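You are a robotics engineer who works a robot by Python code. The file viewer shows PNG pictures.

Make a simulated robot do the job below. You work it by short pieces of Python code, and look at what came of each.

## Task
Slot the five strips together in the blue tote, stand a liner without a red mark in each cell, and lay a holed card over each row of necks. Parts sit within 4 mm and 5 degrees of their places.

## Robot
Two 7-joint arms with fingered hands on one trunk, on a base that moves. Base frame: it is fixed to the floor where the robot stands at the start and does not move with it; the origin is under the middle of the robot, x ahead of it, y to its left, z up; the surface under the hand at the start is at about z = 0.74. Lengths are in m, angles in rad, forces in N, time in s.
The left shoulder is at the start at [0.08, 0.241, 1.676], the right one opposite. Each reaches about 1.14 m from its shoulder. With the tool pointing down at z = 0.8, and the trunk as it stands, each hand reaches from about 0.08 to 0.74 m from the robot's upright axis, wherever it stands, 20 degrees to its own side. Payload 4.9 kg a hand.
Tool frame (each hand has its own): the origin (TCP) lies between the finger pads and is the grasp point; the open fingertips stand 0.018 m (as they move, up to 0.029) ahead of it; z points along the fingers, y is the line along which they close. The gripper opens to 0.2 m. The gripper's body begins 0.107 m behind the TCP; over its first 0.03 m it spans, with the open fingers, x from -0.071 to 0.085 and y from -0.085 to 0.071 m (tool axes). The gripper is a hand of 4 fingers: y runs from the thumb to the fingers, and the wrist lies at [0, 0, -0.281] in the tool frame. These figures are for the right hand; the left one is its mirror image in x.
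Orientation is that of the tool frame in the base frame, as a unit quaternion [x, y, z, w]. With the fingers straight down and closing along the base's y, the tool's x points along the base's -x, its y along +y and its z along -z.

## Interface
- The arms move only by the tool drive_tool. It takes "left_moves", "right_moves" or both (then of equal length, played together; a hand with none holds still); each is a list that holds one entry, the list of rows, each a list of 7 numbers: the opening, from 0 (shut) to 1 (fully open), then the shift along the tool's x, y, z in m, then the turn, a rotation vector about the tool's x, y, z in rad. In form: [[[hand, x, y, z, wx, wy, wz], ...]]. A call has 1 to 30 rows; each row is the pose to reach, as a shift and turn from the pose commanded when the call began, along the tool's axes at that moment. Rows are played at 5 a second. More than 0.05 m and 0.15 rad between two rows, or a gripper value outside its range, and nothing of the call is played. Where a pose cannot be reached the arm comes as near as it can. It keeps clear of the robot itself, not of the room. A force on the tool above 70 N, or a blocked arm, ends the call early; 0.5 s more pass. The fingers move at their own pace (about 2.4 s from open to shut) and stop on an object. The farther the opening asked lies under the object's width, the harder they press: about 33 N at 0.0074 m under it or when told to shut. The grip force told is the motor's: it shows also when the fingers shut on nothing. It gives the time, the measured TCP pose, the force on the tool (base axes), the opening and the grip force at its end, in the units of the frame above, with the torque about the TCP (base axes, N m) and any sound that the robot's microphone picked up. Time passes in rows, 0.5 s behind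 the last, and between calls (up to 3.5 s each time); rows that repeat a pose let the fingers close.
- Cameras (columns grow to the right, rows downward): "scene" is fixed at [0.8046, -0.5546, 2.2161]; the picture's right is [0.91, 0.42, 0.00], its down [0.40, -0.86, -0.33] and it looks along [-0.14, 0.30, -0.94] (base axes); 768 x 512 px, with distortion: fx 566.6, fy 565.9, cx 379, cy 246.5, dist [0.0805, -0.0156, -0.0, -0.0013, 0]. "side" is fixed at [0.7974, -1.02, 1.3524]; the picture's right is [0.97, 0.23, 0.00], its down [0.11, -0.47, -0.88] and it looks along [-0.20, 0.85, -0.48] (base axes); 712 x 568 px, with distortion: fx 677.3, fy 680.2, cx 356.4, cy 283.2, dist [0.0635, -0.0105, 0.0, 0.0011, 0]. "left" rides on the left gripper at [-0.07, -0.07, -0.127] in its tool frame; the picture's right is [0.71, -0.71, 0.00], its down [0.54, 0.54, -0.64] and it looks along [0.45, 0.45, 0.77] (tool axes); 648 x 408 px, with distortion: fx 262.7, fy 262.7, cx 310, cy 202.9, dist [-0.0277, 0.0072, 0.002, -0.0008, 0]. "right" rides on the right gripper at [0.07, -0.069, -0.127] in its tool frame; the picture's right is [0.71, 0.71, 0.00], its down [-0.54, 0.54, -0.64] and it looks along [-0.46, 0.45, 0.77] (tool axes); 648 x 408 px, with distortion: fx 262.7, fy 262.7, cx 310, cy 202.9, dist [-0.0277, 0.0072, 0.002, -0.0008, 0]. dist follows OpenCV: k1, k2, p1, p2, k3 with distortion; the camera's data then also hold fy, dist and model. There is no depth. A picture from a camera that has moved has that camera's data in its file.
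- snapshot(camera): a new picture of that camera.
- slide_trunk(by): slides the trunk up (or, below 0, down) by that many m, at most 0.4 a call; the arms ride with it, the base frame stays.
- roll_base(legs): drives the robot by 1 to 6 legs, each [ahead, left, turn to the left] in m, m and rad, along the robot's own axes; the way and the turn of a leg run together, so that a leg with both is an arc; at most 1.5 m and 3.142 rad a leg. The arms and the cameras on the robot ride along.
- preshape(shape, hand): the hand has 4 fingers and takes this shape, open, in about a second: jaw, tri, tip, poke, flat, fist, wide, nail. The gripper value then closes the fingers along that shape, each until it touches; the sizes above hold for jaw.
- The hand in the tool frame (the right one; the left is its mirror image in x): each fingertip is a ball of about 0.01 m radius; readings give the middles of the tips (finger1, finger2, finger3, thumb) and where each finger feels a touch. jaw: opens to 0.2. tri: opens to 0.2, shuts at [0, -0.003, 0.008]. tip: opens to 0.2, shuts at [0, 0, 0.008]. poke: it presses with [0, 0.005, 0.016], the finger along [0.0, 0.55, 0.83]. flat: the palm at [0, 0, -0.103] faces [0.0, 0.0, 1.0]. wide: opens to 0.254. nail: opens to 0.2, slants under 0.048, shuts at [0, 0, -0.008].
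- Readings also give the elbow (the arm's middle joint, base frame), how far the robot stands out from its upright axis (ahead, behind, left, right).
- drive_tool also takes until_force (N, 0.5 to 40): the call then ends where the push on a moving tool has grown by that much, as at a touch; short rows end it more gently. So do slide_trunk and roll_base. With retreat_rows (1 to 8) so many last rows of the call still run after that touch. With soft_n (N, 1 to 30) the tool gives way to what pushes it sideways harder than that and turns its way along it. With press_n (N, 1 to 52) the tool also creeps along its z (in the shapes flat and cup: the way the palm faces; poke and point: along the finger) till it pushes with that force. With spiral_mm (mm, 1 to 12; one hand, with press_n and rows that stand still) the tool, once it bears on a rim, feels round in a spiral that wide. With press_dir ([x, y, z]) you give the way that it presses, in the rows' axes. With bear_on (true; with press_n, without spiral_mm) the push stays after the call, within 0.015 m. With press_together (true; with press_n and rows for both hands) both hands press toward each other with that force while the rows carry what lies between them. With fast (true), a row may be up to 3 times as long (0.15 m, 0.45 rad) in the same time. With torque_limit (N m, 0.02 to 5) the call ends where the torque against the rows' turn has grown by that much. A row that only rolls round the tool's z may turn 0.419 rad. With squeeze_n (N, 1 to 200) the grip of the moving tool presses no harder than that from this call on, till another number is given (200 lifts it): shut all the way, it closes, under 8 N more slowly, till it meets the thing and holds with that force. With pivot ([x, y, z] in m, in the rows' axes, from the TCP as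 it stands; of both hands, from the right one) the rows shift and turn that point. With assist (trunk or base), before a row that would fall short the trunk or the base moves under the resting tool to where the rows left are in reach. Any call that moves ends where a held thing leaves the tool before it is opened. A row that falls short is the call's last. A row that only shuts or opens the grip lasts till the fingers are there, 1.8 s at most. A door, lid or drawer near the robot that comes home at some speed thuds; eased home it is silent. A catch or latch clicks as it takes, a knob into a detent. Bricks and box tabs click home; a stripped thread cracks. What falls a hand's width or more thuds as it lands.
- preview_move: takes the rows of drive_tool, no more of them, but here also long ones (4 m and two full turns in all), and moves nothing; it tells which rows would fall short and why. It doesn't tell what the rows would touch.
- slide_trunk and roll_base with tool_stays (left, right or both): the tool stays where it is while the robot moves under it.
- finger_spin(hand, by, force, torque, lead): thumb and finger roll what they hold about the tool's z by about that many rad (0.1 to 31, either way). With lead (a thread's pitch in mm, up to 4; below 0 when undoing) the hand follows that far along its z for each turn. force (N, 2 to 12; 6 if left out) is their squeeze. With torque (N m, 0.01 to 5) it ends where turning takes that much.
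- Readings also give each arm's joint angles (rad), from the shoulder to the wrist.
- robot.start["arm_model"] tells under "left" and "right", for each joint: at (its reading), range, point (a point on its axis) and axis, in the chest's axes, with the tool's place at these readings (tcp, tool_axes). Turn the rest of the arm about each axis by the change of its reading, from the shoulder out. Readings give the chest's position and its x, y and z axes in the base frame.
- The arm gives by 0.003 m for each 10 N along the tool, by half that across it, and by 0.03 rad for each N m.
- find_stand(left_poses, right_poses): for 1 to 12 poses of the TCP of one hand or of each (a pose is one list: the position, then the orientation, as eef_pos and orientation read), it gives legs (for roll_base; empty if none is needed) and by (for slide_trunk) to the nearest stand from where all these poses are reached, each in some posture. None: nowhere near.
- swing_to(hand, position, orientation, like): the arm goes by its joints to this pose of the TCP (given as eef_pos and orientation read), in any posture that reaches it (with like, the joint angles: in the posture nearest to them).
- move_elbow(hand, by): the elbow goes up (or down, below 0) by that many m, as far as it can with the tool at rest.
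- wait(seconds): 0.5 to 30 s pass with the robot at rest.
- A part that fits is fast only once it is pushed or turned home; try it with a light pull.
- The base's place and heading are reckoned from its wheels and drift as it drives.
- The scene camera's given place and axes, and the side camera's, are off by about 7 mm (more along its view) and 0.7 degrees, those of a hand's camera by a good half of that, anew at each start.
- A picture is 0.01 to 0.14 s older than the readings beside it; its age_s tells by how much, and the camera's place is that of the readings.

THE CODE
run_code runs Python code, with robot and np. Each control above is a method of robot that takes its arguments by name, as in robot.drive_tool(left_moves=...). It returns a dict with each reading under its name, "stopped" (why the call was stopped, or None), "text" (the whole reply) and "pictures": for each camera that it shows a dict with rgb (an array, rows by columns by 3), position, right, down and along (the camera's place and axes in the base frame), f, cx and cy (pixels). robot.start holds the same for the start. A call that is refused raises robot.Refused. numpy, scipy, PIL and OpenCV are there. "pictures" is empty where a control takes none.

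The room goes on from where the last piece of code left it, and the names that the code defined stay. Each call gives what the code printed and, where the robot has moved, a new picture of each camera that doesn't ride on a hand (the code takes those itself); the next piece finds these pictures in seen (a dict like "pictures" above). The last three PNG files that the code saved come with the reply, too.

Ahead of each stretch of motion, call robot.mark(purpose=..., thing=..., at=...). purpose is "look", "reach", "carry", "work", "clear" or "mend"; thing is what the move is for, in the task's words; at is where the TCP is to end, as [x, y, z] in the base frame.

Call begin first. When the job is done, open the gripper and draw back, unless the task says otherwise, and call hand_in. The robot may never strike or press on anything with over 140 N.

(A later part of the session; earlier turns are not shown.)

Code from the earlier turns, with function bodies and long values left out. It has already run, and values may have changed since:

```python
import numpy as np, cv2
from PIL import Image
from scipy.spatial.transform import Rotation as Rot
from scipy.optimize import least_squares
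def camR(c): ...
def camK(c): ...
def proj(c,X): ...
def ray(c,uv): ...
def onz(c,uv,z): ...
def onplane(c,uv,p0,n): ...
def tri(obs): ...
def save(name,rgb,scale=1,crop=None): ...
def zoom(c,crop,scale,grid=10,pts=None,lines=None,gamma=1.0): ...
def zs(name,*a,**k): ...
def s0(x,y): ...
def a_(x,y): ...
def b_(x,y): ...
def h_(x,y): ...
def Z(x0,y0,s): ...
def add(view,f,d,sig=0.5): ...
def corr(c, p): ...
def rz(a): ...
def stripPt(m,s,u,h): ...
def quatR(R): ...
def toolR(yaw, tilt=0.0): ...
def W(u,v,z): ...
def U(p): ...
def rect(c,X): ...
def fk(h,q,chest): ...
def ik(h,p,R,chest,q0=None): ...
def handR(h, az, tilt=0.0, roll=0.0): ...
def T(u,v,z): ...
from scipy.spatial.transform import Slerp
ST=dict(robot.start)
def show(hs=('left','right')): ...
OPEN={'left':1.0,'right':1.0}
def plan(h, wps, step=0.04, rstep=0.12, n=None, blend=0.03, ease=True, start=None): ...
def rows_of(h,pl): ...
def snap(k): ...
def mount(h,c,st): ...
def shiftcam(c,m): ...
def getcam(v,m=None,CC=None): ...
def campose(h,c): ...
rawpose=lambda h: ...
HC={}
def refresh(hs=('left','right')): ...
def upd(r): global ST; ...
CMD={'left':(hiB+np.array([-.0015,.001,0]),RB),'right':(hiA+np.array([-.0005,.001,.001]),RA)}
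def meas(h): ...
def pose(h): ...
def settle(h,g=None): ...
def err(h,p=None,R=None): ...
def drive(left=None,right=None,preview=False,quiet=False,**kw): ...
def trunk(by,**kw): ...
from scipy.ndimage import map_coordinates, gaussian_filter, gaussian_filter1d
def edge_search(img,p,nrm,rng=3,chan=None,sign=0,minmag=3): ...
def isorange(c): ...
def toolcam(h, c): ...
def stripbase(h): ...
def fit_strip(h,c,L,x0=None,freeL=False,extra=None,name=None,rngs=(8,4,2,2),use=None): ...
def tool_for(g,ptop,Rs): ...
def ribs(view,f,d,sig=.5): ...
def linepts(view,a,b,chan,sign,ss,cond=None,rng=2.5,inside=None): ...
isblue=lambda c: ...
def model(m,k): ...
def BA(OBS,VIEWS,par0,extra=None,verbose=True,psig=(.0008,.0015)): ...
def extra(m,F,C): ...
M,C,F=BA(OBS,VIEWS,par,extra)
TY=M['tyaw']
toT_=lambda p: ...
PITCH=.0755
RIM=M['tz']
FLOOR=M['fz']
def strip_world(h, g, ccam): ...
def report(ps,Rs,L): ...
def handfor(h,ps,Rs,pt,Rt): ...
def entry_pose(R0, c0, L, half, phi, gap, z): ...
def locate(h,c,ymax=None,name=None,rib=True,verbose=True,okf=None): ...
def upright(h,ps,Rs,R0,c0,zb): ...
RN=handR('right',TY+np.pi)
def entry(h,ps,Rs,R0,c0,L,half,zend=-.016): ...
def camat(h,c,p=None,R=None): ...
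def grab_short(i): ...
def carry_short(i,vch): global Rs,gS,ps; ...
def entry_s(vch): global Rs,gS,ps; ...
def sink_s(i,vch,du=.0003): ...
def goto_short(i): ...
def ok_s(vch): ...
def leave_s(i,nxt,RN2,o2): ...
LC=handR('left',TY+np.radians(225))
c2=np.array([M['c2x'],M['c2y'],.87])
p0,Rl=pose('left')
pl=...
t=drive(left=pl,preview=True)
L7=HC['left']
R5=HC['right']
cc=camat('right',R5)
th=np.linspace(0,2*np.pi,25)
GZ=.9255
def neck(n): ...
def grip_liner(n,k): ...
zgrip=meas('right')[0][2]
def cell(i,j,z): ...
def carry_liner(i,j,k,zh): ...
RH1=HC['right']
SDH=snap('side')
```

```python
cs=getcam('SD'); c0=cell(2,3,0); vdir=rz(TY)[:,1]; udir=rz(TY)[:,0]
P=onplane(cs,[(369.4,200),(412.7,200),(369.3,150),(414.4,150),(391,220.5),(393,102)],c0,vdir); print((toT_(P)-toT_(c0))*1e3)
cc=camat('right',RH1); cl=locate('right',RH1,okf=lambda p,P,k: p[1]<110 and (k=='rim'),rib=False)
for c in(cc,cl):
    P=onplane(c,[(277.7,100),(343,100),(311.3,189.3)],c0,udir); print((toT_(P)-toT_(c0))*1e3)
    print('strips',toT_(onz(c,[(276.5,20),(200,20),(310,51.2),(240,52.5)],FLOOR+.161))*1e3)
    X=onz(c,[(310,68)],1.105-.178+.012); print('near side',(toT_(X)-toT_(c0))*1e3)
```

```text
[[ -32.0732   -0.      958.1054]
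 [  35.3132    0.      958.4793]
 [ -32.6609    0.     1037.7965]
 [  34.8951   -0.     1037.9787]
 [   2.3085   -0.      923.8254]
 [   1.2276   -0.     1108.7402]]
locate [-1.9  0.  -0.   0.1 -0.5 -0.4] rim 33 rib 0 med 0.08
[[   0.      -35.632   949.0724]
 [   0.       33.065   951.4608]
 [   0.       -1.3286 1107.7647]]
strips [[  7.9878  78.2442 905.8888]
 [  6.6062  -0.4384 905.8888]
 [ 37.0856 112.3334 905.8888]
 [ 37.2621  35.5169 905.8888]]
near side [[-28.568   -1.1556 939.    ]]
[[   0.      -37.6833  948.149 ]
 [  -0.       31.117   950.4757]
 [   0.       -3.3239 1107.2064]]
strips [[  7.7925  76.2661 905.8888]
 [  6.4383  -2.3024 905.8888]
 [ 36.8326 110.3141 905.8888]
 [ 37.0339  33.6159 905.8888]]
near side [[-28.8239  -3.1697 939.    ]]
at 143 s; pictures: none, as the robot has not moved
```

```python
TOP=FLOOR+.161
def locate2(h,c,okf,name=None,verbose=True,crop=(0,0,648,200)):
    c0=camat(h,c); img=c['rgb'].astype(float); x=np.zeros(6); tw,tl=M['tw'],M['tl']
    cp=toT_(c0['position']); S=[]; K=[(-tw,-tl),(tw,-tl),(tw,tl),(-tw,tl)]; Rt=rz(TY)
    for i in range(4):
        a,b=np.array(K[i]),np.array(K[(i+1)%4]); out=np.array([(b-a)[1],-(b-a)[0]]); out=out/np.linalg.norm(out)
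        if (cp[:2]-a)@out>0: continue
        for s in np.linspace(.02,.98,30): S.append((T(*(a+s*(b-a)),RIM),Rt@np.r_[(b-a)/np.linalg.norm(b-a),0],Rt@np.r_[out,0],'rim'))
    for sd in(-1,1):
        for v in(-PITCH,0,PITCH):
            for u in np.linspace(-.105,.105,22):
                if min(abs(abs(u)-PITCH/2),1)>.006: S.append((T(u,v+sd*.002,TOP),Rt[:,0],sd*Rt[:,1],'s'))
        for u in(-PITCH/2,PITCH/2):
            for v in np.linspace(-.14,.14,29):
                if abs((v+PITCH/2)%PITCH-PITCH/2)>.01: S.append((T(u+sd*.002,v,TOP),Rt[:,1],sd*Rt[:,0],'s'))
    for rng in(3,2,1.5):
        cc=corr(c0,x); E=[]
        for P,tg,out,kind in S:
            if (P-cc['position'])@cc['along']<.04: continue
            p,q,o=proj(cc,[P,P+tg*.002,P+out*.002])
            if not(6<p[0]<641 and 6<p[1]<401) or not okf(p): continue
            d=(q-p)/np.linalg.norm(q-p); nr=np.array([-d[1],d[0]]); nr*=np.sign(nr@(o-p))
            if kind=='rim':
                e=edge_search(img,p,nr,rng,chan=[-1,0,1],sign=-1,minmag=6)
                if e is None or not isblue(e[2]) or isblue(e[3]): continue
            else:
                e=edge_search(img,p,nr,rng,chan=[.5,.4,.1],sign=-1,minmag=6)
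                if e is None or not(e[2][0]>e[2][2]*1.15): continue
            E.append((P,p+nr*e[0],nr,kind))
        PP=np.array([e[0] for e in E]); Q=np.array([e[1] for e in E]); N=np.array([e[2] for e in E])
        f=lambda x:np.r_[((proj(corr(c0,x),PP)-Q)*N).sum(1)/1.,x/np.array([.001]*3+[.002]*3)]
        r=least_squares(f,x,loss='cauchy',f_scale=1.,x_scale=[.001]*3+[.003]*3); x=r.x
    cc=corr(c0,x)
    if verbose: print('locate2',np.round(x*1e3,1),'rim',sum(e[3]=='rim' for e in E),'strip',sum(e[3]=='s' for e in E),'med',round(np.median(np.abs(r.fun)),2))
    if name: zs(name,c,crop,2.2,grid=20,gamma=.8,pts=Q)
    return cc
def tcp_from(h,cc):
    t=toolcam(h,cc); R=camR(cc).T@camR(t); return cc['position']-R@t['position'],R
okL=lambda p: p[1]<108 and not(abs(p[0]-311)<42 and p[1]>60)
cl=locate2('right',RH1,okL,'a.png')
print((toT_(onplane(cl,[(277.7,100),(343,100),(311.3,189.3)],c0,udir))-toT_(c0))*1e3)
p,R=tcp_from('right',cl); print((toT_(p)-toT_(c0))*1e3,(toT_(p+R[:,2]*.165)-toT_(c0))*1e3)
```

```text
locate2 [-1.7  0.3  0.5 -0.6 -0.2 -0.7] rim 18 strip 92 med 0.24
[[   0.      -37.1395  951.2741]
 [  -0.       30.9974  953.5126]
 [  -0.       -3.0345 1108.477 ]]
[   1.4097   -2.0057 1104.6023] [  0.6811  -2.3301 939.6042]
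at 143 s; pictures: a.png
```

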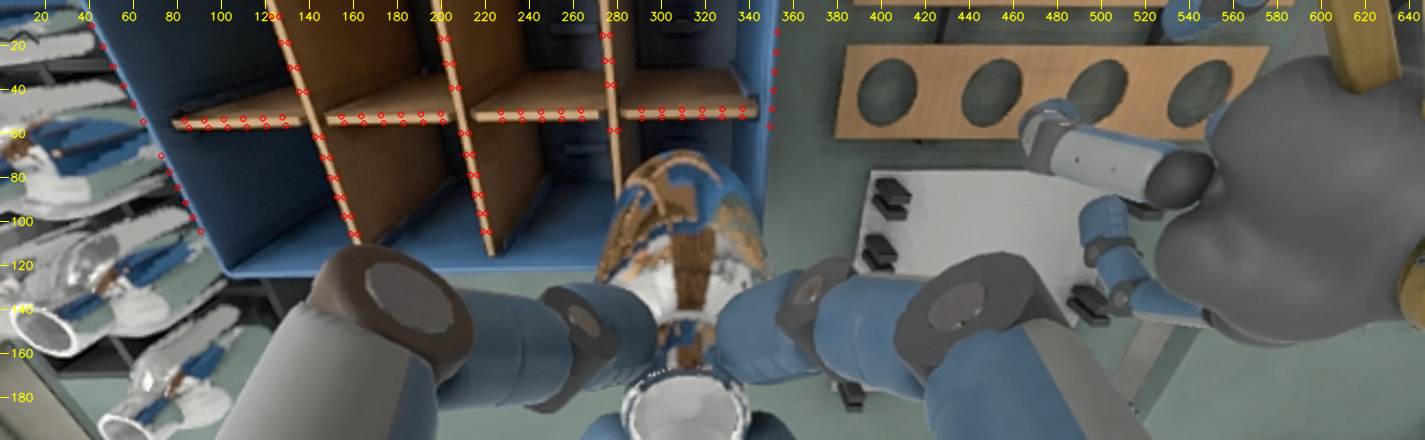

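```python
def lower_liner(i,j,k,d,zg,guard_entry=True):
    p0,Rr=pose('right'); q=p0-d
    at=lambda z:(np.r_[q[:2],z],Rr,0)
    robot.mark(purpose='carry',thing='liner %d'%k,at=list(map(float,np.r_[q[:2],zg])))
    if guard_entry:
        r=drive(right=[at(p0[2]-.005),at(p0[2]-.016),at(p0[2]-.03),at(p0[2]-.045)],until_force=3,quiet=True)
        if r['stopped']: show('right'); return False
        zs_=p0[2]-.045; pr=[]
    else:
        zs_=p0[2]-.042; pr=[at(p0[2]-z) for z in(.004,.011,.019,.029,.042)]
    n=int(np.ceil((zs_-zg-.016)/.022))
    pr+=[at(z) for z in np.linspace(zs_,zg+.016,n+1)[1:]]+[at(zg+.010)]
    r=drive(right=pr,quiet=True)
    if r['stopped'] or np.linalg.norm(ST['right_ft_force'])>4.5: show('right'); return False
    r=drive(right=[at(zg+.006),at(zg+.003),at(zg),at(zg-.002),at(zg-.004),at(zg-.006)],until_force=3,quiet=True); show('right')
    if r['stopped']: CMD['right']=(np.r_[q[:2],CMD['right'][0][2]],Rr)
    print('set down at z',meas('right')[0][2],'gripped at',zg)
    return bool(r['stopped'])
lower_liner(2,3,1,W(.0012,-.003,0),zgrip)
zs('a.png',HC['right'],(100,0,540,260),3,grid=20,gamma=.8)
```

```text
t 149.1 stopped: stopped in row 6 (right hand): the force on the tool changed by as much as was asked; the commanded pose now lies on the row's line, as far along as the tool got | base [0.1824, -0.0963, 0.002] chest [0.1851, -0.0962, 1.7543]
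  right pos [ 0.6103 -0.0483  0.9274] uvz [ 0.5861 -0.1768  0.9274] zax [-0.0034 -0.0013 -1.    ] F [0.4, -0.4, -0.8]  M [0.04, 0.02, 0.02] w 0.0416 gf 11.7 q [-0.436, 0.016, -0.26, 1.417, 0.005, -1.435, -0.298]
   right_touch [[0.017, -0.0014, 0.0049], [0.0007, 0.0156, 0.005], [-0.017, -0.0013, 0.005], [0.0007, -0.0185, 0.0053]]
set down at z 0.9274232045718538 gripped at 0.9286762671891962
at 149 s; pictures: scene, side, a.png
```

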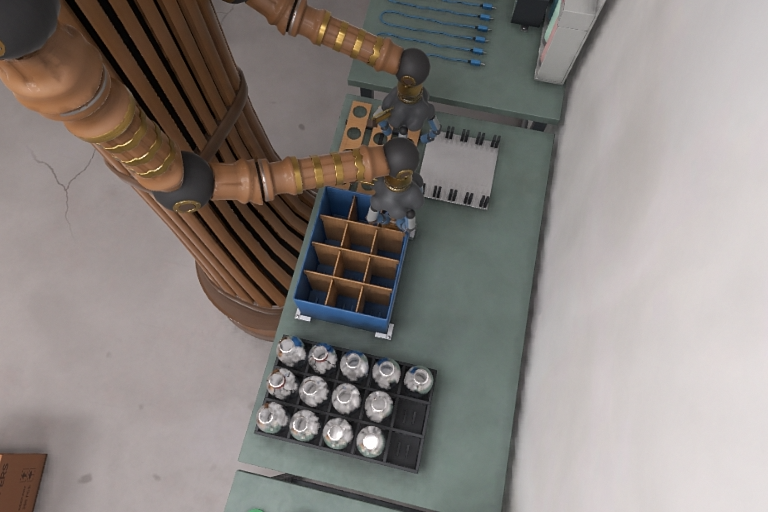

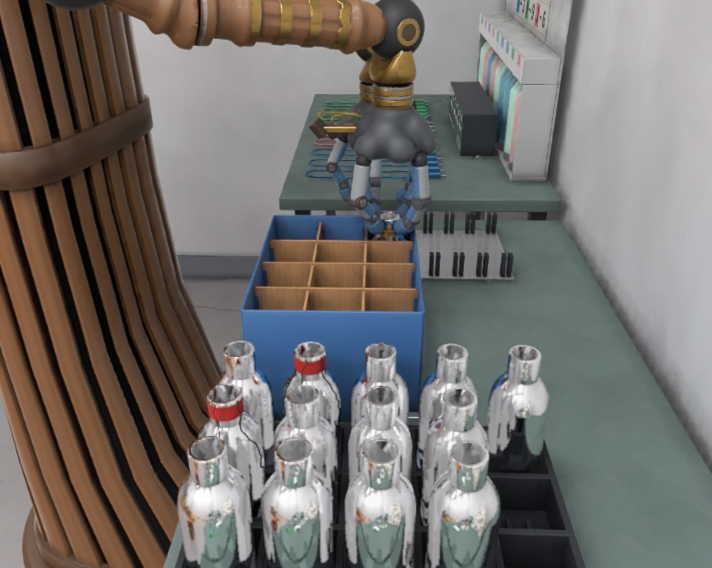

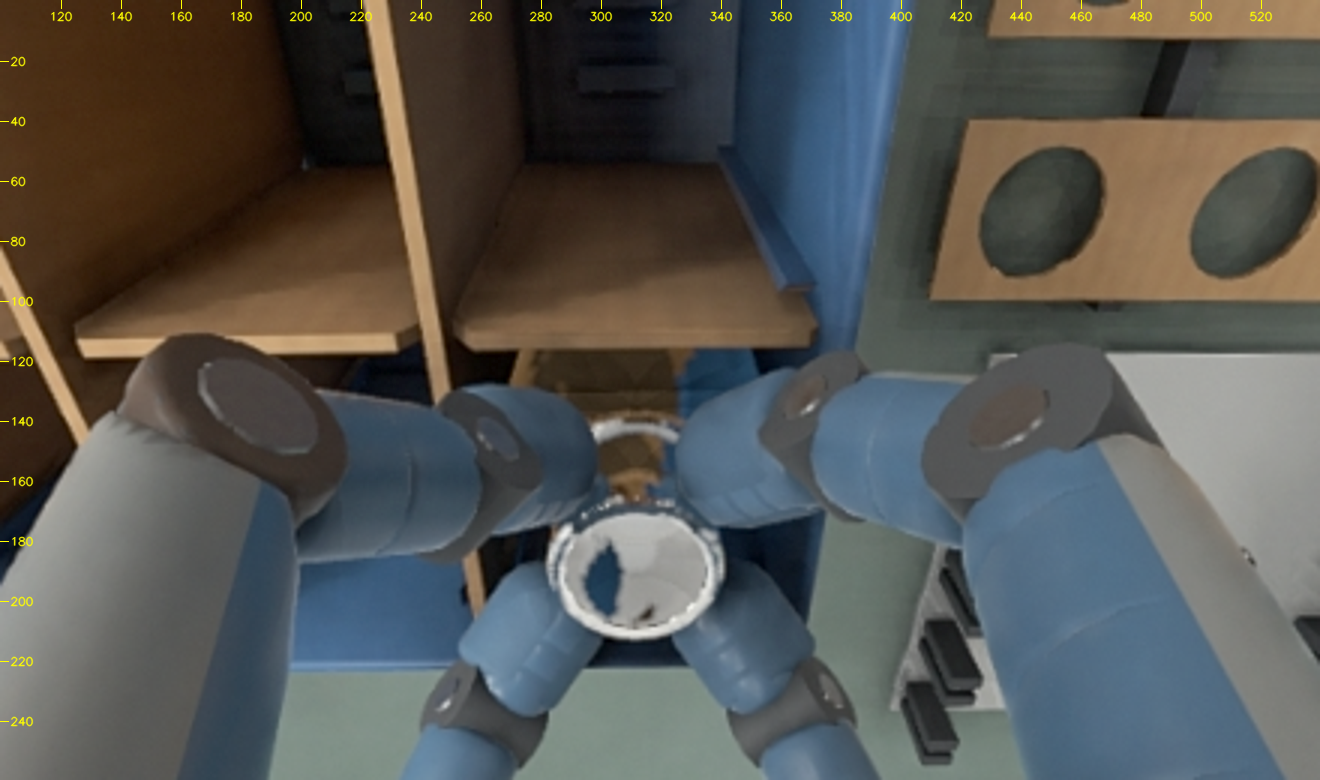

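```python
KZ=.9325
def ringfit(cc,P,rng=.006,z=None,radii=(.0172,.0147)):
    img=cv2.GaussianBlur(cc['rgb'].astype(np.float32),(0,0),.6); P=np.array(P,float)
    if z is not None: P[2]=z
    st=.0003; n=int((rng+.021)/st); g=np.arange(-n,n+1)*st
    A,B=np.meshgrid(g,g,indexing='ij'); X=P+A[...,None]*rz(TY)[:,0]+B[...,None]*rz(TY)[:,1]
    uv=proj(cc,X.reshape(-1,3)).reshape(X.shape[:2]+(2,)).astype(np.float32)
    a=cv2.remap(img,uv[...,0],uv[...,1],cv2.INTER_LINEAR,borderMode=cv2.BORDER_REPLICATE)
    gi=np.gradient(a,axis=0); gj=np.gradient(a,axis=1)
    th=np.linspace(0,2*np.pi,72,endpoint=False); m=int(rng/st); S=np.zeros((2*m+1,2*m+1))
    for r_,w in zip(radii,(1,.8)):
        for t in th:
            i,j=int(round(n+r_/st*np.cos(t))),int(round(n+r_/st*np.sin(t)))
            d=gi[i-m:i+m+1,j-m:j+m+1]*np.cos(t)+gj[i-m:i+m+1,j-m:j+m+1]*np.sin(t)
            S+=w*np.sqrt(np.linalg.norm(d,axis=2))
    S=gaussian_filter(S,.8); i,j=np.unravel_index(S.argmax(),S.shape)
    return P+(i-m)*st*rz(TY)[:,0]+(j-m)*st*rz(TY)[:,1],S.max()/np.median(S)
TH=np.linspace(0,2*np.pi,25); circ=lambda P,r_=.0172: P+r_*np.c_[np.cos(TH),np.sin(TH),0*TH]
def leave_liner(k,nxt,onxt=.26,Rn=None):
    p0,Rr=pose('right'); o=(ST['right_width']+.007)/.2; Rn=RN if Rn is None else Rn
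    pr=[(p0,Rr,o),(p0,Rr,o),(p0+[0,0,.004],Rr,o+.01),(p0+[0,0,.018],Rr,.27)]; OPEN['right']=.27
    p1=p0+[0,0,.018]; ZT=.985
    pr2=plan('right',[(np.r_[p0[:2],ZT],Rr,.27),(np.r_[nxt[:2],max(ZT,nxt[2])],Rn,onxt),(nxt,Rn,onxt)],start=(p1,Rr),step=.04,blend=.025)
    robot.mark(purpose='clear',thing='liner %d'%k,at=list(map(float,np.r_[p0[:2],ZT])))
    r=drive(right=pr+pr2[:1],quiet=True)
    assert ST['right_grip_force']<3 and not r['stopped'],r['text']
    return pr2[1:]
def goto_liner(n,k,pic=None):
    global NECK
    pre=np.r_[model(M,n)[:2],.972]
    pr=leave_liner(k-1,pre)
    robot.mark(purpose='reach',thing='liner %d'%k,at=list(map(float,neck(n))))
    r=drive(right=pr); assert not r['stopped'],r['text']
    cc=camat('right',HC['right']); P,q=ringfit(cc,model(M,n),z=KZ)
    NECK=P; print(n,'neck found off by',np.round(U(P-model(M,n))*1e3,1),'score',round(q,2))
    if pic: zs(pic,HC['right'],(180,60,440,240),4,grid=20,lines=[proj(cc,circ(P))])
    return q
goto_liner('n42',2,'a.png')
zs('b.png',snap('side'),(235,195,435,325),6,gamma=.8,lines=[proj(getcam('SD'),circ(cell(2,3,KZ-.001)))])
```

```text
right cam-cmd mm [ 1.3  0.4 -0.8] mrad [ 0.4  3.9 -3.2] | raw-cmd mm [0.8 0.5 0.2] mrad [-1.4  2.5 -4.3]
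n42 neck found off by [0.6 0.6 0.5] score 1.64
at 155 s; pictures: scene, side, a.png, b.png
```

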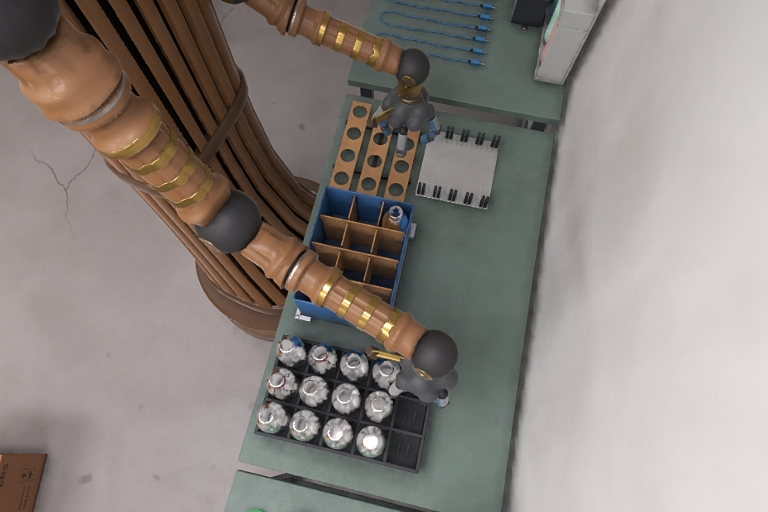

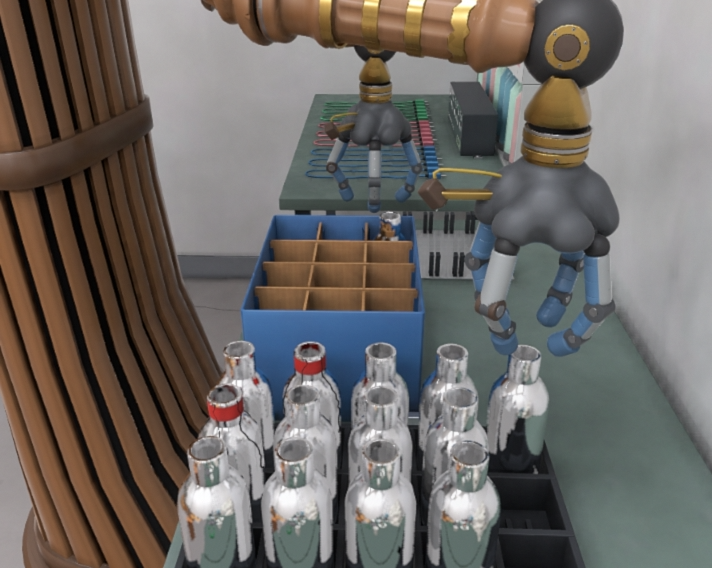

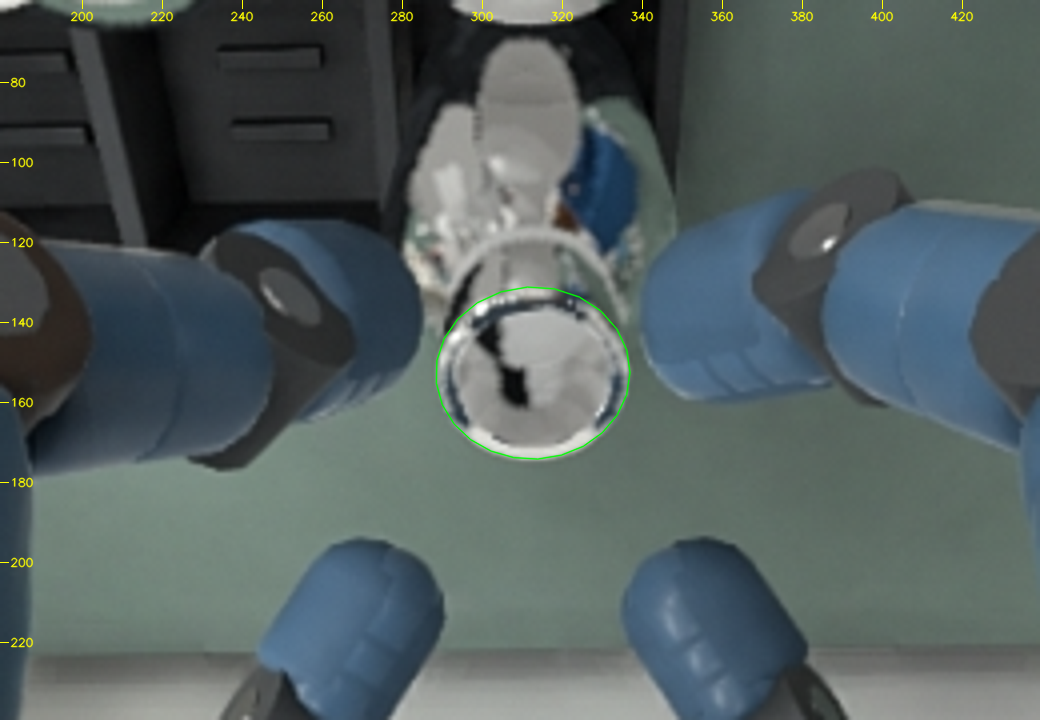

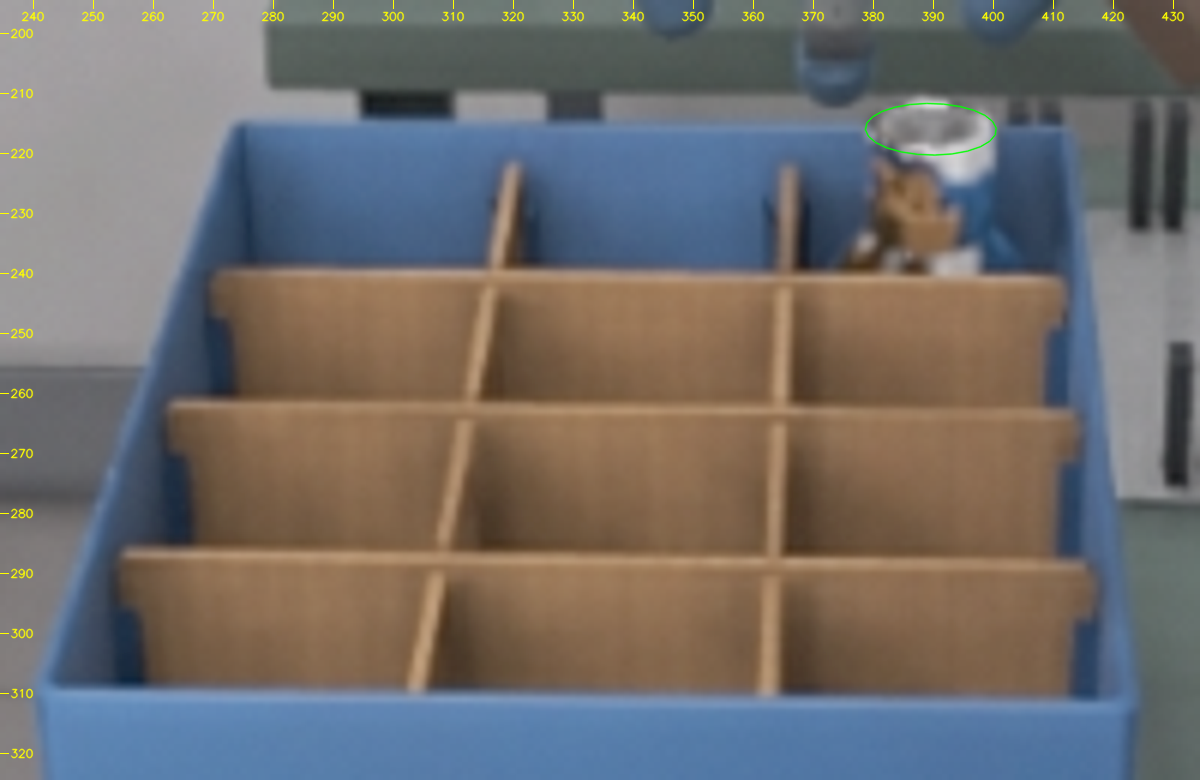

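```python
GZ=.9255
def grip_liner(n,k):
    global zgrip,RGRIP
    p,_=meas('right'); c,Rr=CMD['right']
    d=NECK-p; d[2]=0
    if np.linalg.norm(NECK[:2]-model(M,n)[:2])>.004: d=np.r_[model(M,n)[:2]-p[:2],0]
    g=np.r_[(c+d)[:2],GZ+(c[2]-p[2])*.5]
    pr=[(np.r_[g[:2],z],Rr,.26) for z in(.961,.948,.935,g[2])]
    r=drive(right=pr,until_force=3,quiet=True)
    if r['stopped']: show('right'); return False
    r=drive(right=[(g,Rr,o) for o in(.21,.17,0,0)],squeeze_n=12,quiet=True)
    zgrip=meas('right')[0][2]; RGRIP=meas('right')[1]
    ft=np.array(ST['right_fingertips']); rr=np.linalg.norm(ft[:,:2],axis=1)
    print('grip w',ST['right_width'],'gf',ST['right_grip_force'],'tips r',np.round(rr*1e3,1),'z',round(zgrip,4),'F',ST.get('right_mean force'))
    return bool(np.all(rr>.02) and np.all(rr<.03) and ST['right_grip_force']>9)
def carry_liner(i,j,k,zh=1.103):
    p0,Rr=pose('right'); tgt=cell(i,j,zh)+HOFF; ZT=1.128
    pr=plan('right',[(np.r_[p0[:2],ZT],Rr,0),(np.r_[tgt[:2],ZT],Rr,0),(tgt,Rr,0)],step=.034,blend=.022)
    pr=[(p0+[0,0,.005],Rr,0)]+pr
    t=drive(right=pr,preview=True)
    if not t.startswith('every'): print(t); return False
    robot.mark(purpose='carry',thing='liner %d'%k,at=list(map(float,cell(i,j,GZ))))
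    r=drive(right=pr,quiet=True)
    if r['stopped']: show('right')
    return not r['stopped']
def hover_offset(i,j,pic=None):
    c0=cell(i,j,0); cl=locate2('right',HC['right'],okL); p,R=tcp_from('right',cl)
    ring,q=ringfit(cl,p,z=p[2]+(KZ-zgrip),rng=.004)
    axis=R@RGRIP.T@np.array([0,0,-1.])
    top=(ring+p)/2; top[2]=ring[2]; top=top+rz(TY)[:,1]*((ring-top)@rz(TY)[:,1])
    bot=top+axis*.17; d=(top+bot)/2-c0; d[2]=0
    print('ring-tcp',np.round(U(ring-p)*1e3,1),'q',round(q,2),'top off',np.round(U(top-c0)[:2]*1e3,1),'foot off',np.round(U(bot-c0)[:2]*1e3,1),'F',ST['right_ft_force'])
    if pic:
        L=[proj(cl,circ(ring)),proj(cl,circ(top+axis*.165,.0337))]
        a=zoom(HC['right'],(200,30,420,230),3.5,grid=0,gamma=.8,lines=L)
        cs=getcam('SD'); uv=proj(cs,top+axis*.09)[0].astype(int)
        b=zoom(snap('side'),(uv[0]-50,uv[1]-100,uv[0]+50,uv[1]+100),3.5,grid=0,lines=[proj(cs,circ(top+axis*.15,.0337)),proj(cs,circ(top+axis*.07,.0337))])
        Image.fromarray(np.hstack([a,b])).save(pic)
    return d
HOFF=W(-.0005,.001,0)
if grip_liner('n42',2) and carry_liner(1,3,2): d=hover_offset(1,3,'a.png')
```

```text
grip w 0.0316 gf 8.2 tips r [22.8 24.9 25.3 23.1] z 0.9267 F [0.25, 0.16, 0.2]
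at 159 s; pictures: scene, side
```

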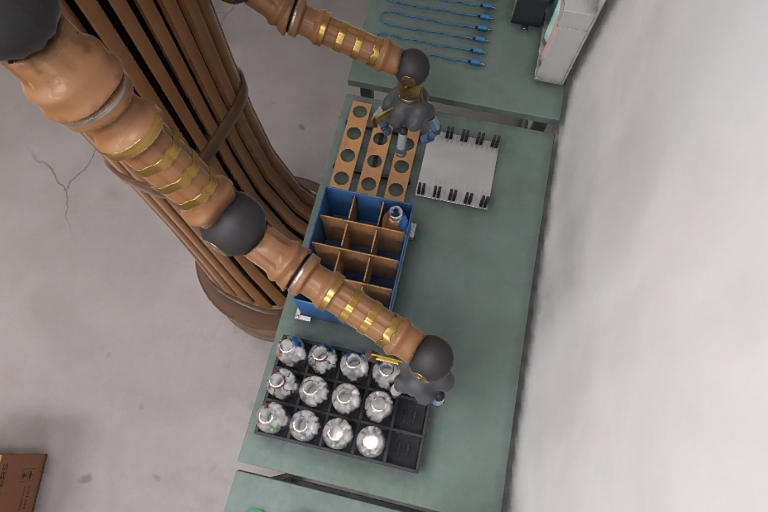

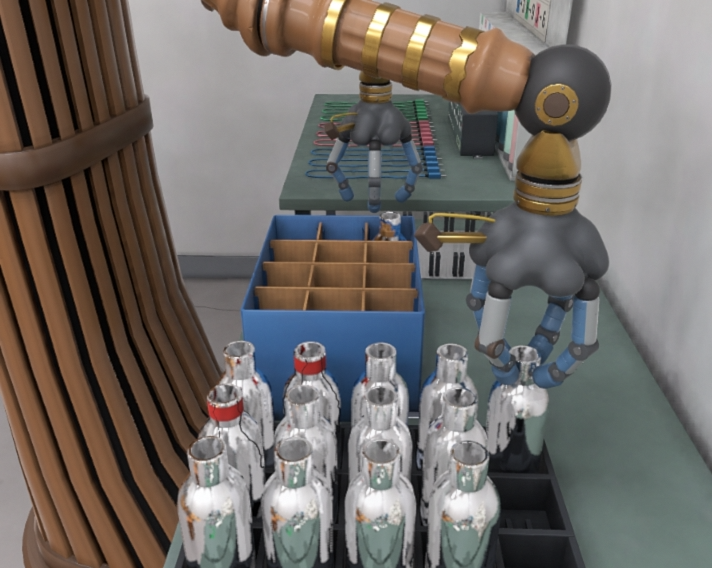

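```python
r=upd(robot.wait(seconds=.5)); show('right'); print(ST['right_fingertips'])
zs('a.png',HC['right'],(180,60,440,260),4,grid=20)
```

```text
t 159.6 stopped: None | base [0.1824, -0.0963, 0.002] chest [0.1862, -0.0973, 1.7536]
  right pos [ 0.8271 -0.3872  0.9256] uvz [ 0.7261 -0.554   0.9256] zax [ 0.  0. -1.] F [1.0, 0.1, -0.5] [0.32, 0.05, -0.07] M [-0.03, -0.03, 0.03] w 0.0304 gf 8.7 q [0.028, 0.295, 0.094, 1.063, -0.028, -1.358, -1.107]
   right_touch [[0.016, 0.0012, 0.0073], [-0.001, 0.0181, 0.0086], [-0.0184, 0.0013, 0.0088], [-0.002, -0.0156, 0.0083]]
[[0.0228, -0.0012, 0.0066], [0.0009, 0.0249, 0.0076], [-0.025, -0.0003, 0.0077], [-0.0004, -0.0238, 0.0085]]
at 160 s; pictures: scene, side, a.png
```

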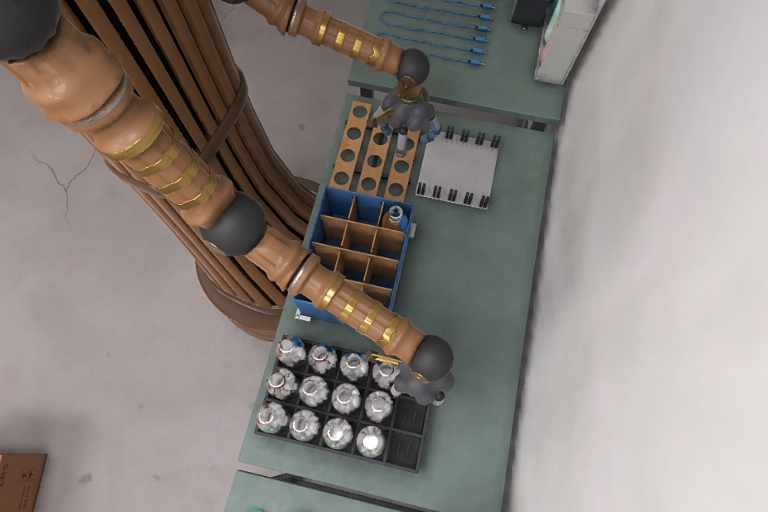

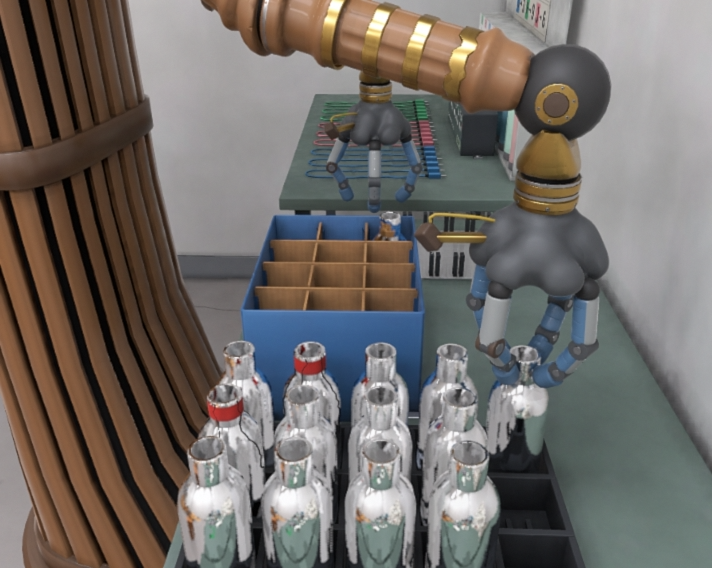

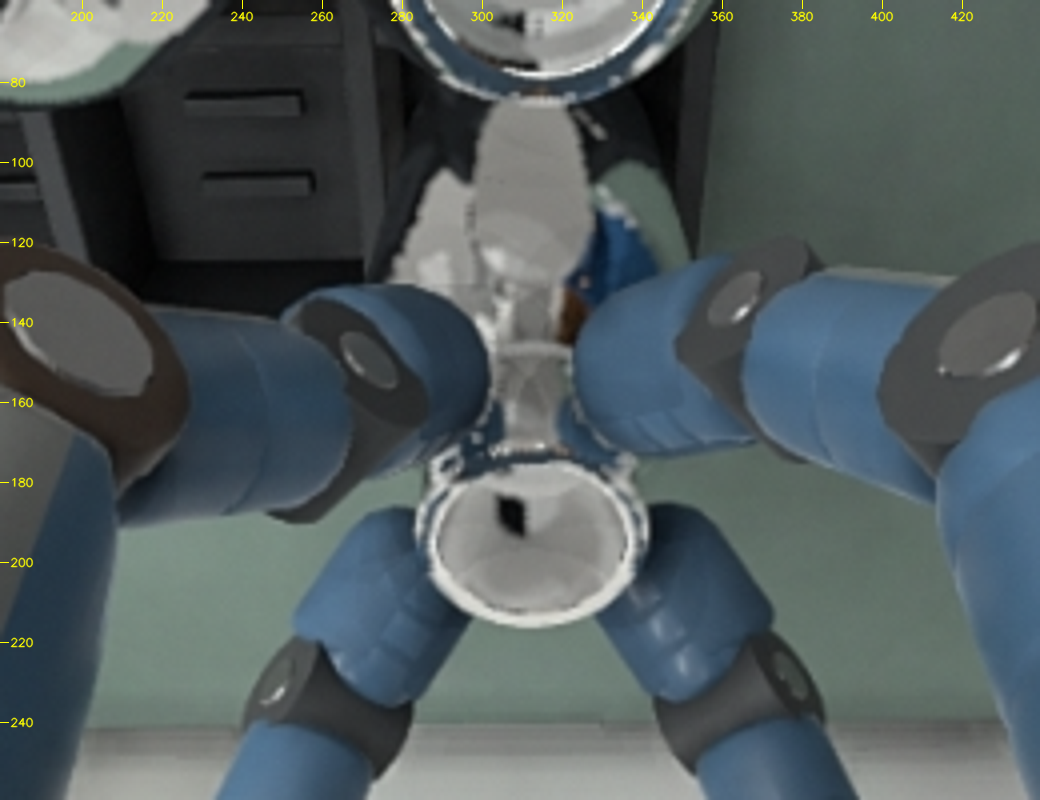

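```python
def grip_ok():
    ft=np.array(ST['right_fingertips']); rr=np.linalg.norm(ft[:,:2],axis=1)
    return bool(np.all(rr>.02) and np.all(rr<.028) and ST['right_grip_force']>6 and all(t is not None for t in ST.get('right_touch',[None])))
if grip_ok() and carry_liner(1,3,2):
    d=hover_offset(1,3,'a.png'); show('right')
```

```text
locate2 [-1.1  0.3  0.4 -0.5 -0.3 -0.5] rim 18 strip 90 med 0.2
ring-tcp [ 1.8 -0.3  5.8] q 1.5 top off [2.6 3.1] foot off [2.4 3. ] F [0.1, 0.5, -1.3]
t 165.2 stopped: None | base [0.1824, -0.0963, 0.002] chest [0.1847, -0.0958, 1.7544]
  right pos [ 0.5366 -0.0657  1.103 ] uvz [ 0.5105 -0.1781  1.103 ] zax [ 0.  0. -1.] F [0.1, 0.5, -1.3]  M [0.0, -0.03, -0.02] w 0.032 gf 12.7 q [-0.396, -0.141, -0.346, 2.002, -0.049, -1.869, -0.269]
   right_touch [[0.0147, 0.0011, 0.0077], [-0.0003, 0.018, 0.0076], [-0.0188, 0.0012, 0.0071], [-0.0026, -0.0153, 0.0076]]
at 165 s; pictures: scene, side, a.png
```

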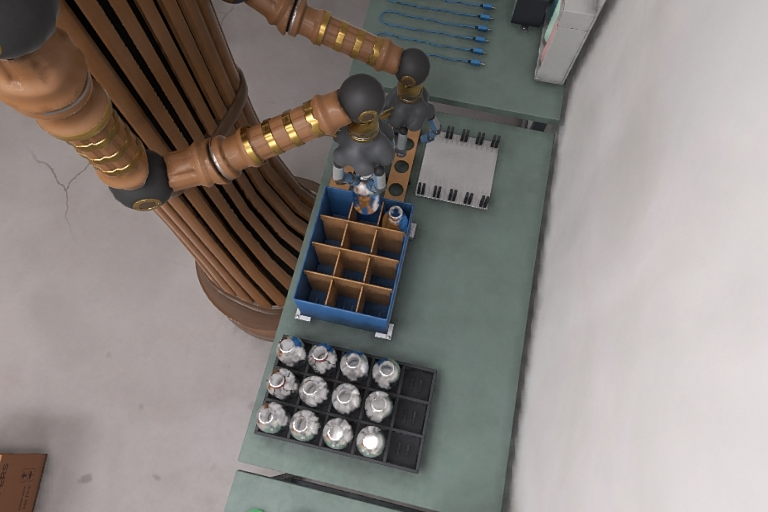

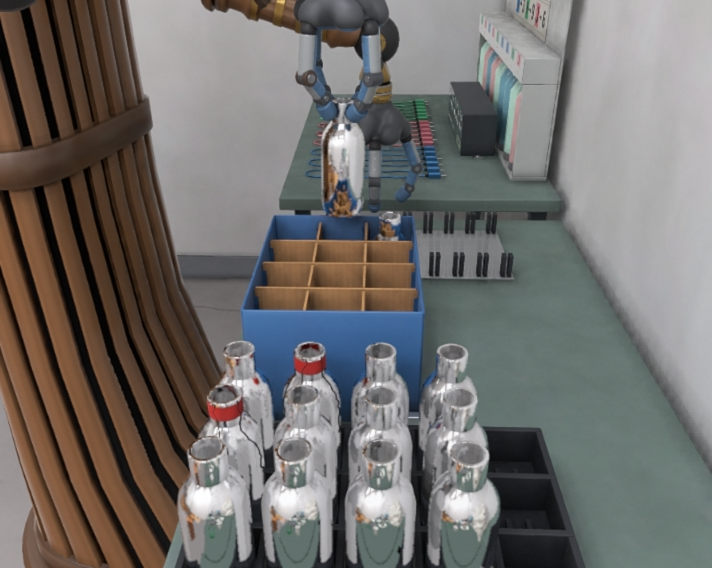

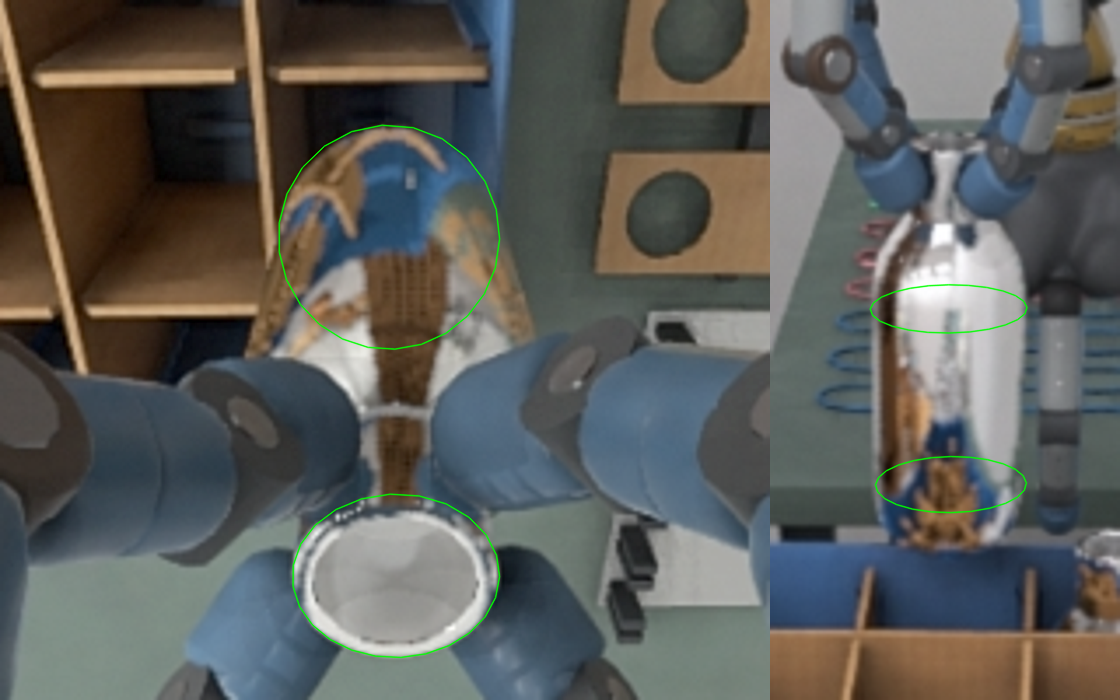

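```python
def grip_liner(n,k):
    global zgrip,RGRIP
    p,_=meas('right'); c,Rr=CMD['right']
    d=NECK-p; d[2]=0
    if np.linalg.norm(NECK[:2]-model(M,n)[:2])>.004: d=np.r_[model(M,n)[:2]-p[:2],0]
    d=d-W(.0008,0,0)
    g=np.r_[(c+d)[:2],GZ+(c[2]-p[2])*.5]
    pr=[(np.r_[g[:2],z],Rr,.26) for z in(.961,.948,.935,g[2])]
    r=drive(right=pr,until_force=3,quiet=True)
    if r['stopped']: show('right'); return False
    r=drive(right=[(g,Rr,o) for o in(.21,.17,0,0)],squeeze_n=12,quiet=True)
    zgrip=meas('right')[0][2]; RGRIP=meas('right')[1]
    ft=np.array(ST['right_fingertips']); rr=np.linalg.norm(ft[:,:2],axis=1)
    print('grip w',ST['right_width'],'gf',ST['right_grip_force'],'tips r',np.round(rr*1e3,1),'z',round(zgrip,4),'F',ST.get('right_mean force'))
    return grip_ok()
HOFF=W(-.0005,0,0)
if lower_liner(1,3,2,d-W(.001,0,0),zgrip-.001):
    goto_liner('n32',3)
    if grip_liner('n32',3) and carry_liner(0,3,3): d=hover_offset(0,3,'a.png'); show('right')
```

```text
t 170.7 stopped: stopped in row 5 (right hand): the force on the tool changed by as much as was asked; the commanded pose now lies on the row's line, as far along as the tool got | base [0.1824, -0.0963, 0.002] chest [0.1847, -0.0958, 1.7544]
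  right pos [ 0.5364 -0.0682  0.9262] uvz [ 0.5097 -0.1806  0.9262] zax [-0.0037 -0.0007 -1.    ] F [0.5, 0.0, -0.3]  M [0.0, 0.0, 0.01] w 0.0313 gf 11.7 q [-0.384, -0.145, -0.328, 1.571, -0.045, -1.435, -0.279]
   right_touch [[0.0148, 0.0011, 0.007], [-0.001, 0.018, 0.007], [-0.0185, 0.0011, 0.0075], [-0.0017, -0.0156, 0.007]]
set down at z 0.9262079487737684 gripped at 0.9257158858864076
right cam-cmd mm [-1.2 -0.1  1.4] mrad [ 2.2  6.  -2.9] | raw-cmd mm [-1.3 -1.3  3.4] mrad [-0.8  4.4 -4.3]
n32 neck found off by [0.6 0.6 0.5] score 1.79
grip w 0.0351 gf 11.6 tips r [23.2 23.9 25.  24.1] z 0.9242 F [0.13, 0.11, 0.18]
locate2 [-0.2 -0.1  0.1  0.1 -0.  -0. ] rim 8 strip 20 med 0.18
ring-tcp [ 1.2 -1.2  8.3] q 1.52 top off [-0.1 -0.7] foot off [-0.4 -1. ] F [0.3, -0.2, -0.7]
t 186.3 stopped: None | base [0.1824, -0.0963, 0.002] chest [0.1821, -0.0955, 1.753]
  right pos [ 0.4631 -0.0827  1.103 ] uvz [ 0.435  -0.1791  1.103 ] zax [ 0.  0. -1.] F [0.3, -0.2, -0.7]  M [-0.01, 0.01, 0.02] w 0.0353 gf 12.1 q [-0.382, -0.312, -0.401, 2.122, -0.122, -1.834, -0.258]
   right_touch [[0.0159, 0.0003, 0.0061], [-0.0007, 0.0165, 0.0064], [-0.0179, -0.0002, 0.0068], [-0.001, -0.0168, 0.0064]]
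at 186 s; pictures: scene, side, a.png
```

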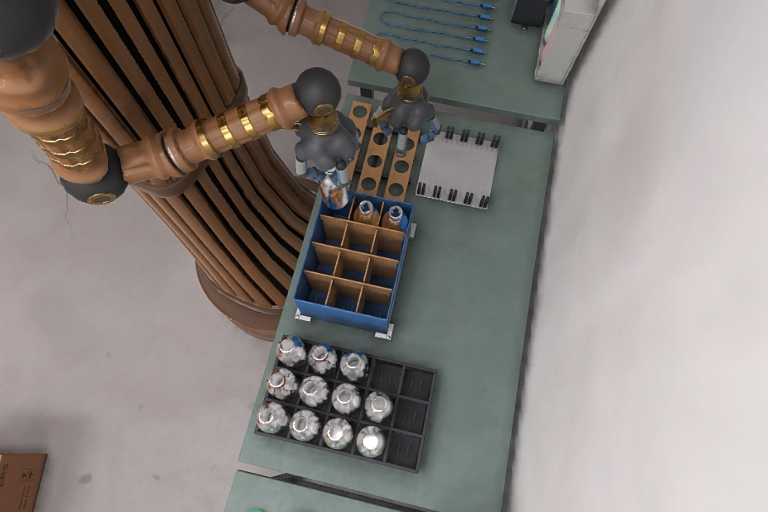

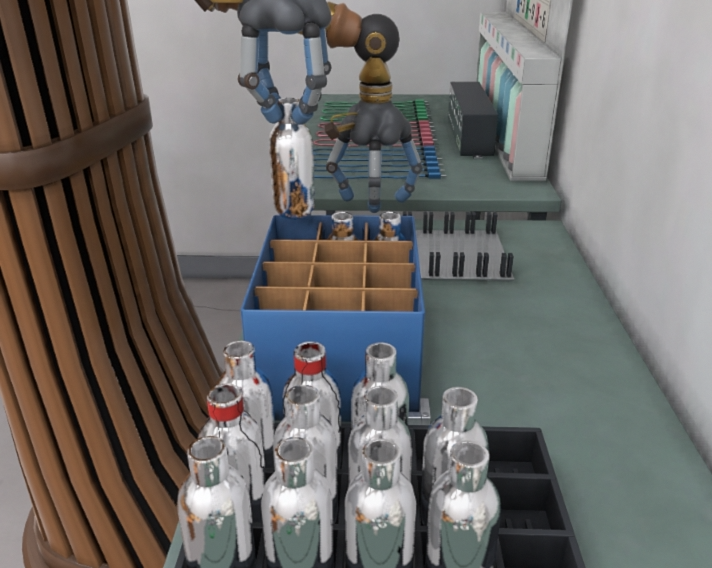

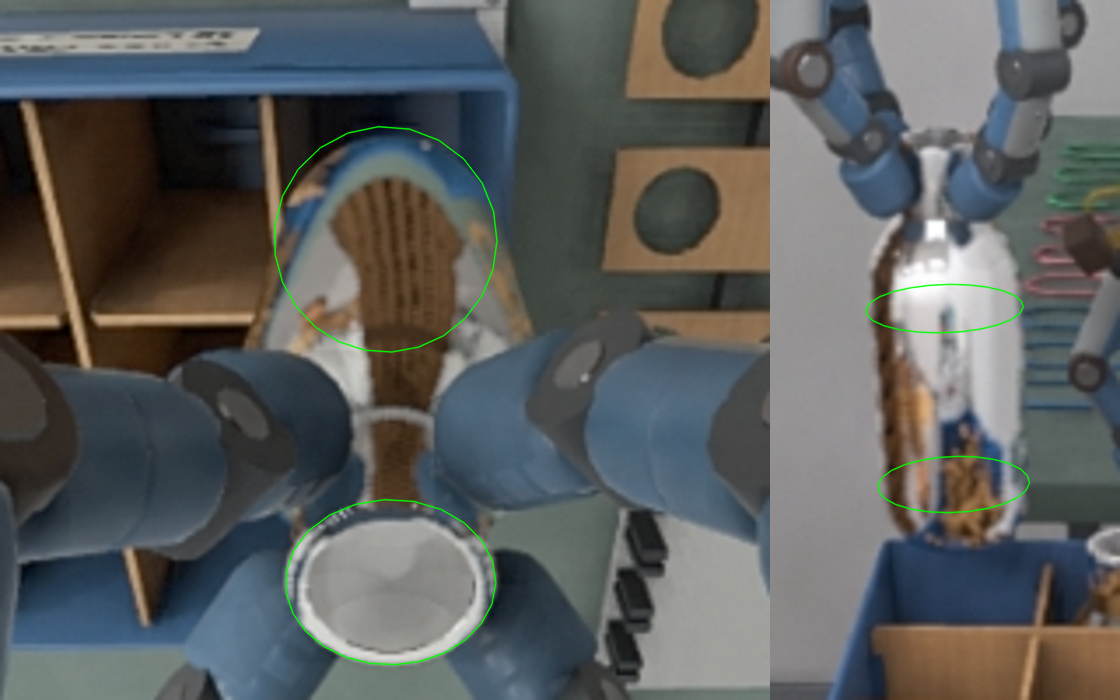

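```python
ORDER=[('n41',2,3),('n42',1,3),('n32',0,3),('n31',2,2),('n22',1,2),('n02',0,2),('n21',2,1),('n11',1,1),('n30',0,1),('n20',2,0),('n10',1,0),('n00',0,0)]
def step(k,pic='a.png'):
    # set down liner k (hovering), fetch liner k+1 to its hover
    global d
    n,i,j=ORDER[k-1]
    if np.linalg.norm(d)>.006: print('offset too large',d); return False
    if not lower_liner(i,j,k,d,zgrip-.0005,guard_entry=np.linalg.norm(d)>.004): print('set-down not confirmed'); return False
    if abs(meas('right')[0][2]-zgrip)>.004: print('height odd'); return False
    if k==12: return True
    n,i,j=ORDER[k]
    goto_liner(n,k+1)
    if not grip_liner(n,k+1): print('grip not confirmed'); return False
    if not carry_liner(i,j,k+1): return False
    d=hover_offset(i,j,pic)-W(.0004,0,0)
    return grip_ok()
print(step(3))
```

```text
t 190.8 stopped: stopped in row 6 (right hand): the force on the tool changed by as much as was asked; the commanded pose now lies on the row's line, as far along as the tool got | base [0.1824, -0.0963, 0.002] chest [0.1822, -0.0955, 1.753]
  right pos [ 0.4643 -0.0808  0.9223] uvz [ 0.4366 -0.1776  0.9223] zax [-0.0035 -0.0008 -1.    ] F [0.1, 0.2, -0.5]  M [-0.01, 0.03, -0.01] w 0.0349 gf 12.1 q [-0.37, -0.288, -0.372, 1.67, -0.103, -1.405, -0.248]
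   right_touch [[0.0161, 0.0, 0.0056], [-0.0006, 0.0175, 0.0066], [-0.0179, -0.0001, 0.0061], [-0.0008, -0.0167, 0.0063]]
set down at z 0.9223012255560623 gripped at 0.9237433371302113
right cam-cmd mm [-1.3  0.9 -2.2] mrad [ 2.   4.5 -2.4] | raw-cmd mm [-0.7  1.3 -0.7] mrad [-1.4  2.5 -4.3]
n31 neck found off by [0.6 0.9 0.5] score 1.75
grip w 0.0298 gf 11.8 tips r [24.3 24.9 24.  22.5] z 0.9247 F [-0.11, 0.03, 0.17]
locate2 [-1.6 -0.6  0.9  0.2  0.2 -0.6] rim 26 strip 79 med 0.2
ring-tcp [0.3 0.9 7.8] q 1.46 top off [2.7 0.3] foot off [ 2.4 -0.1] F [-0.1, -0.5, -1.4]
True
at 206 s; pictures: scene, side, a.png
```

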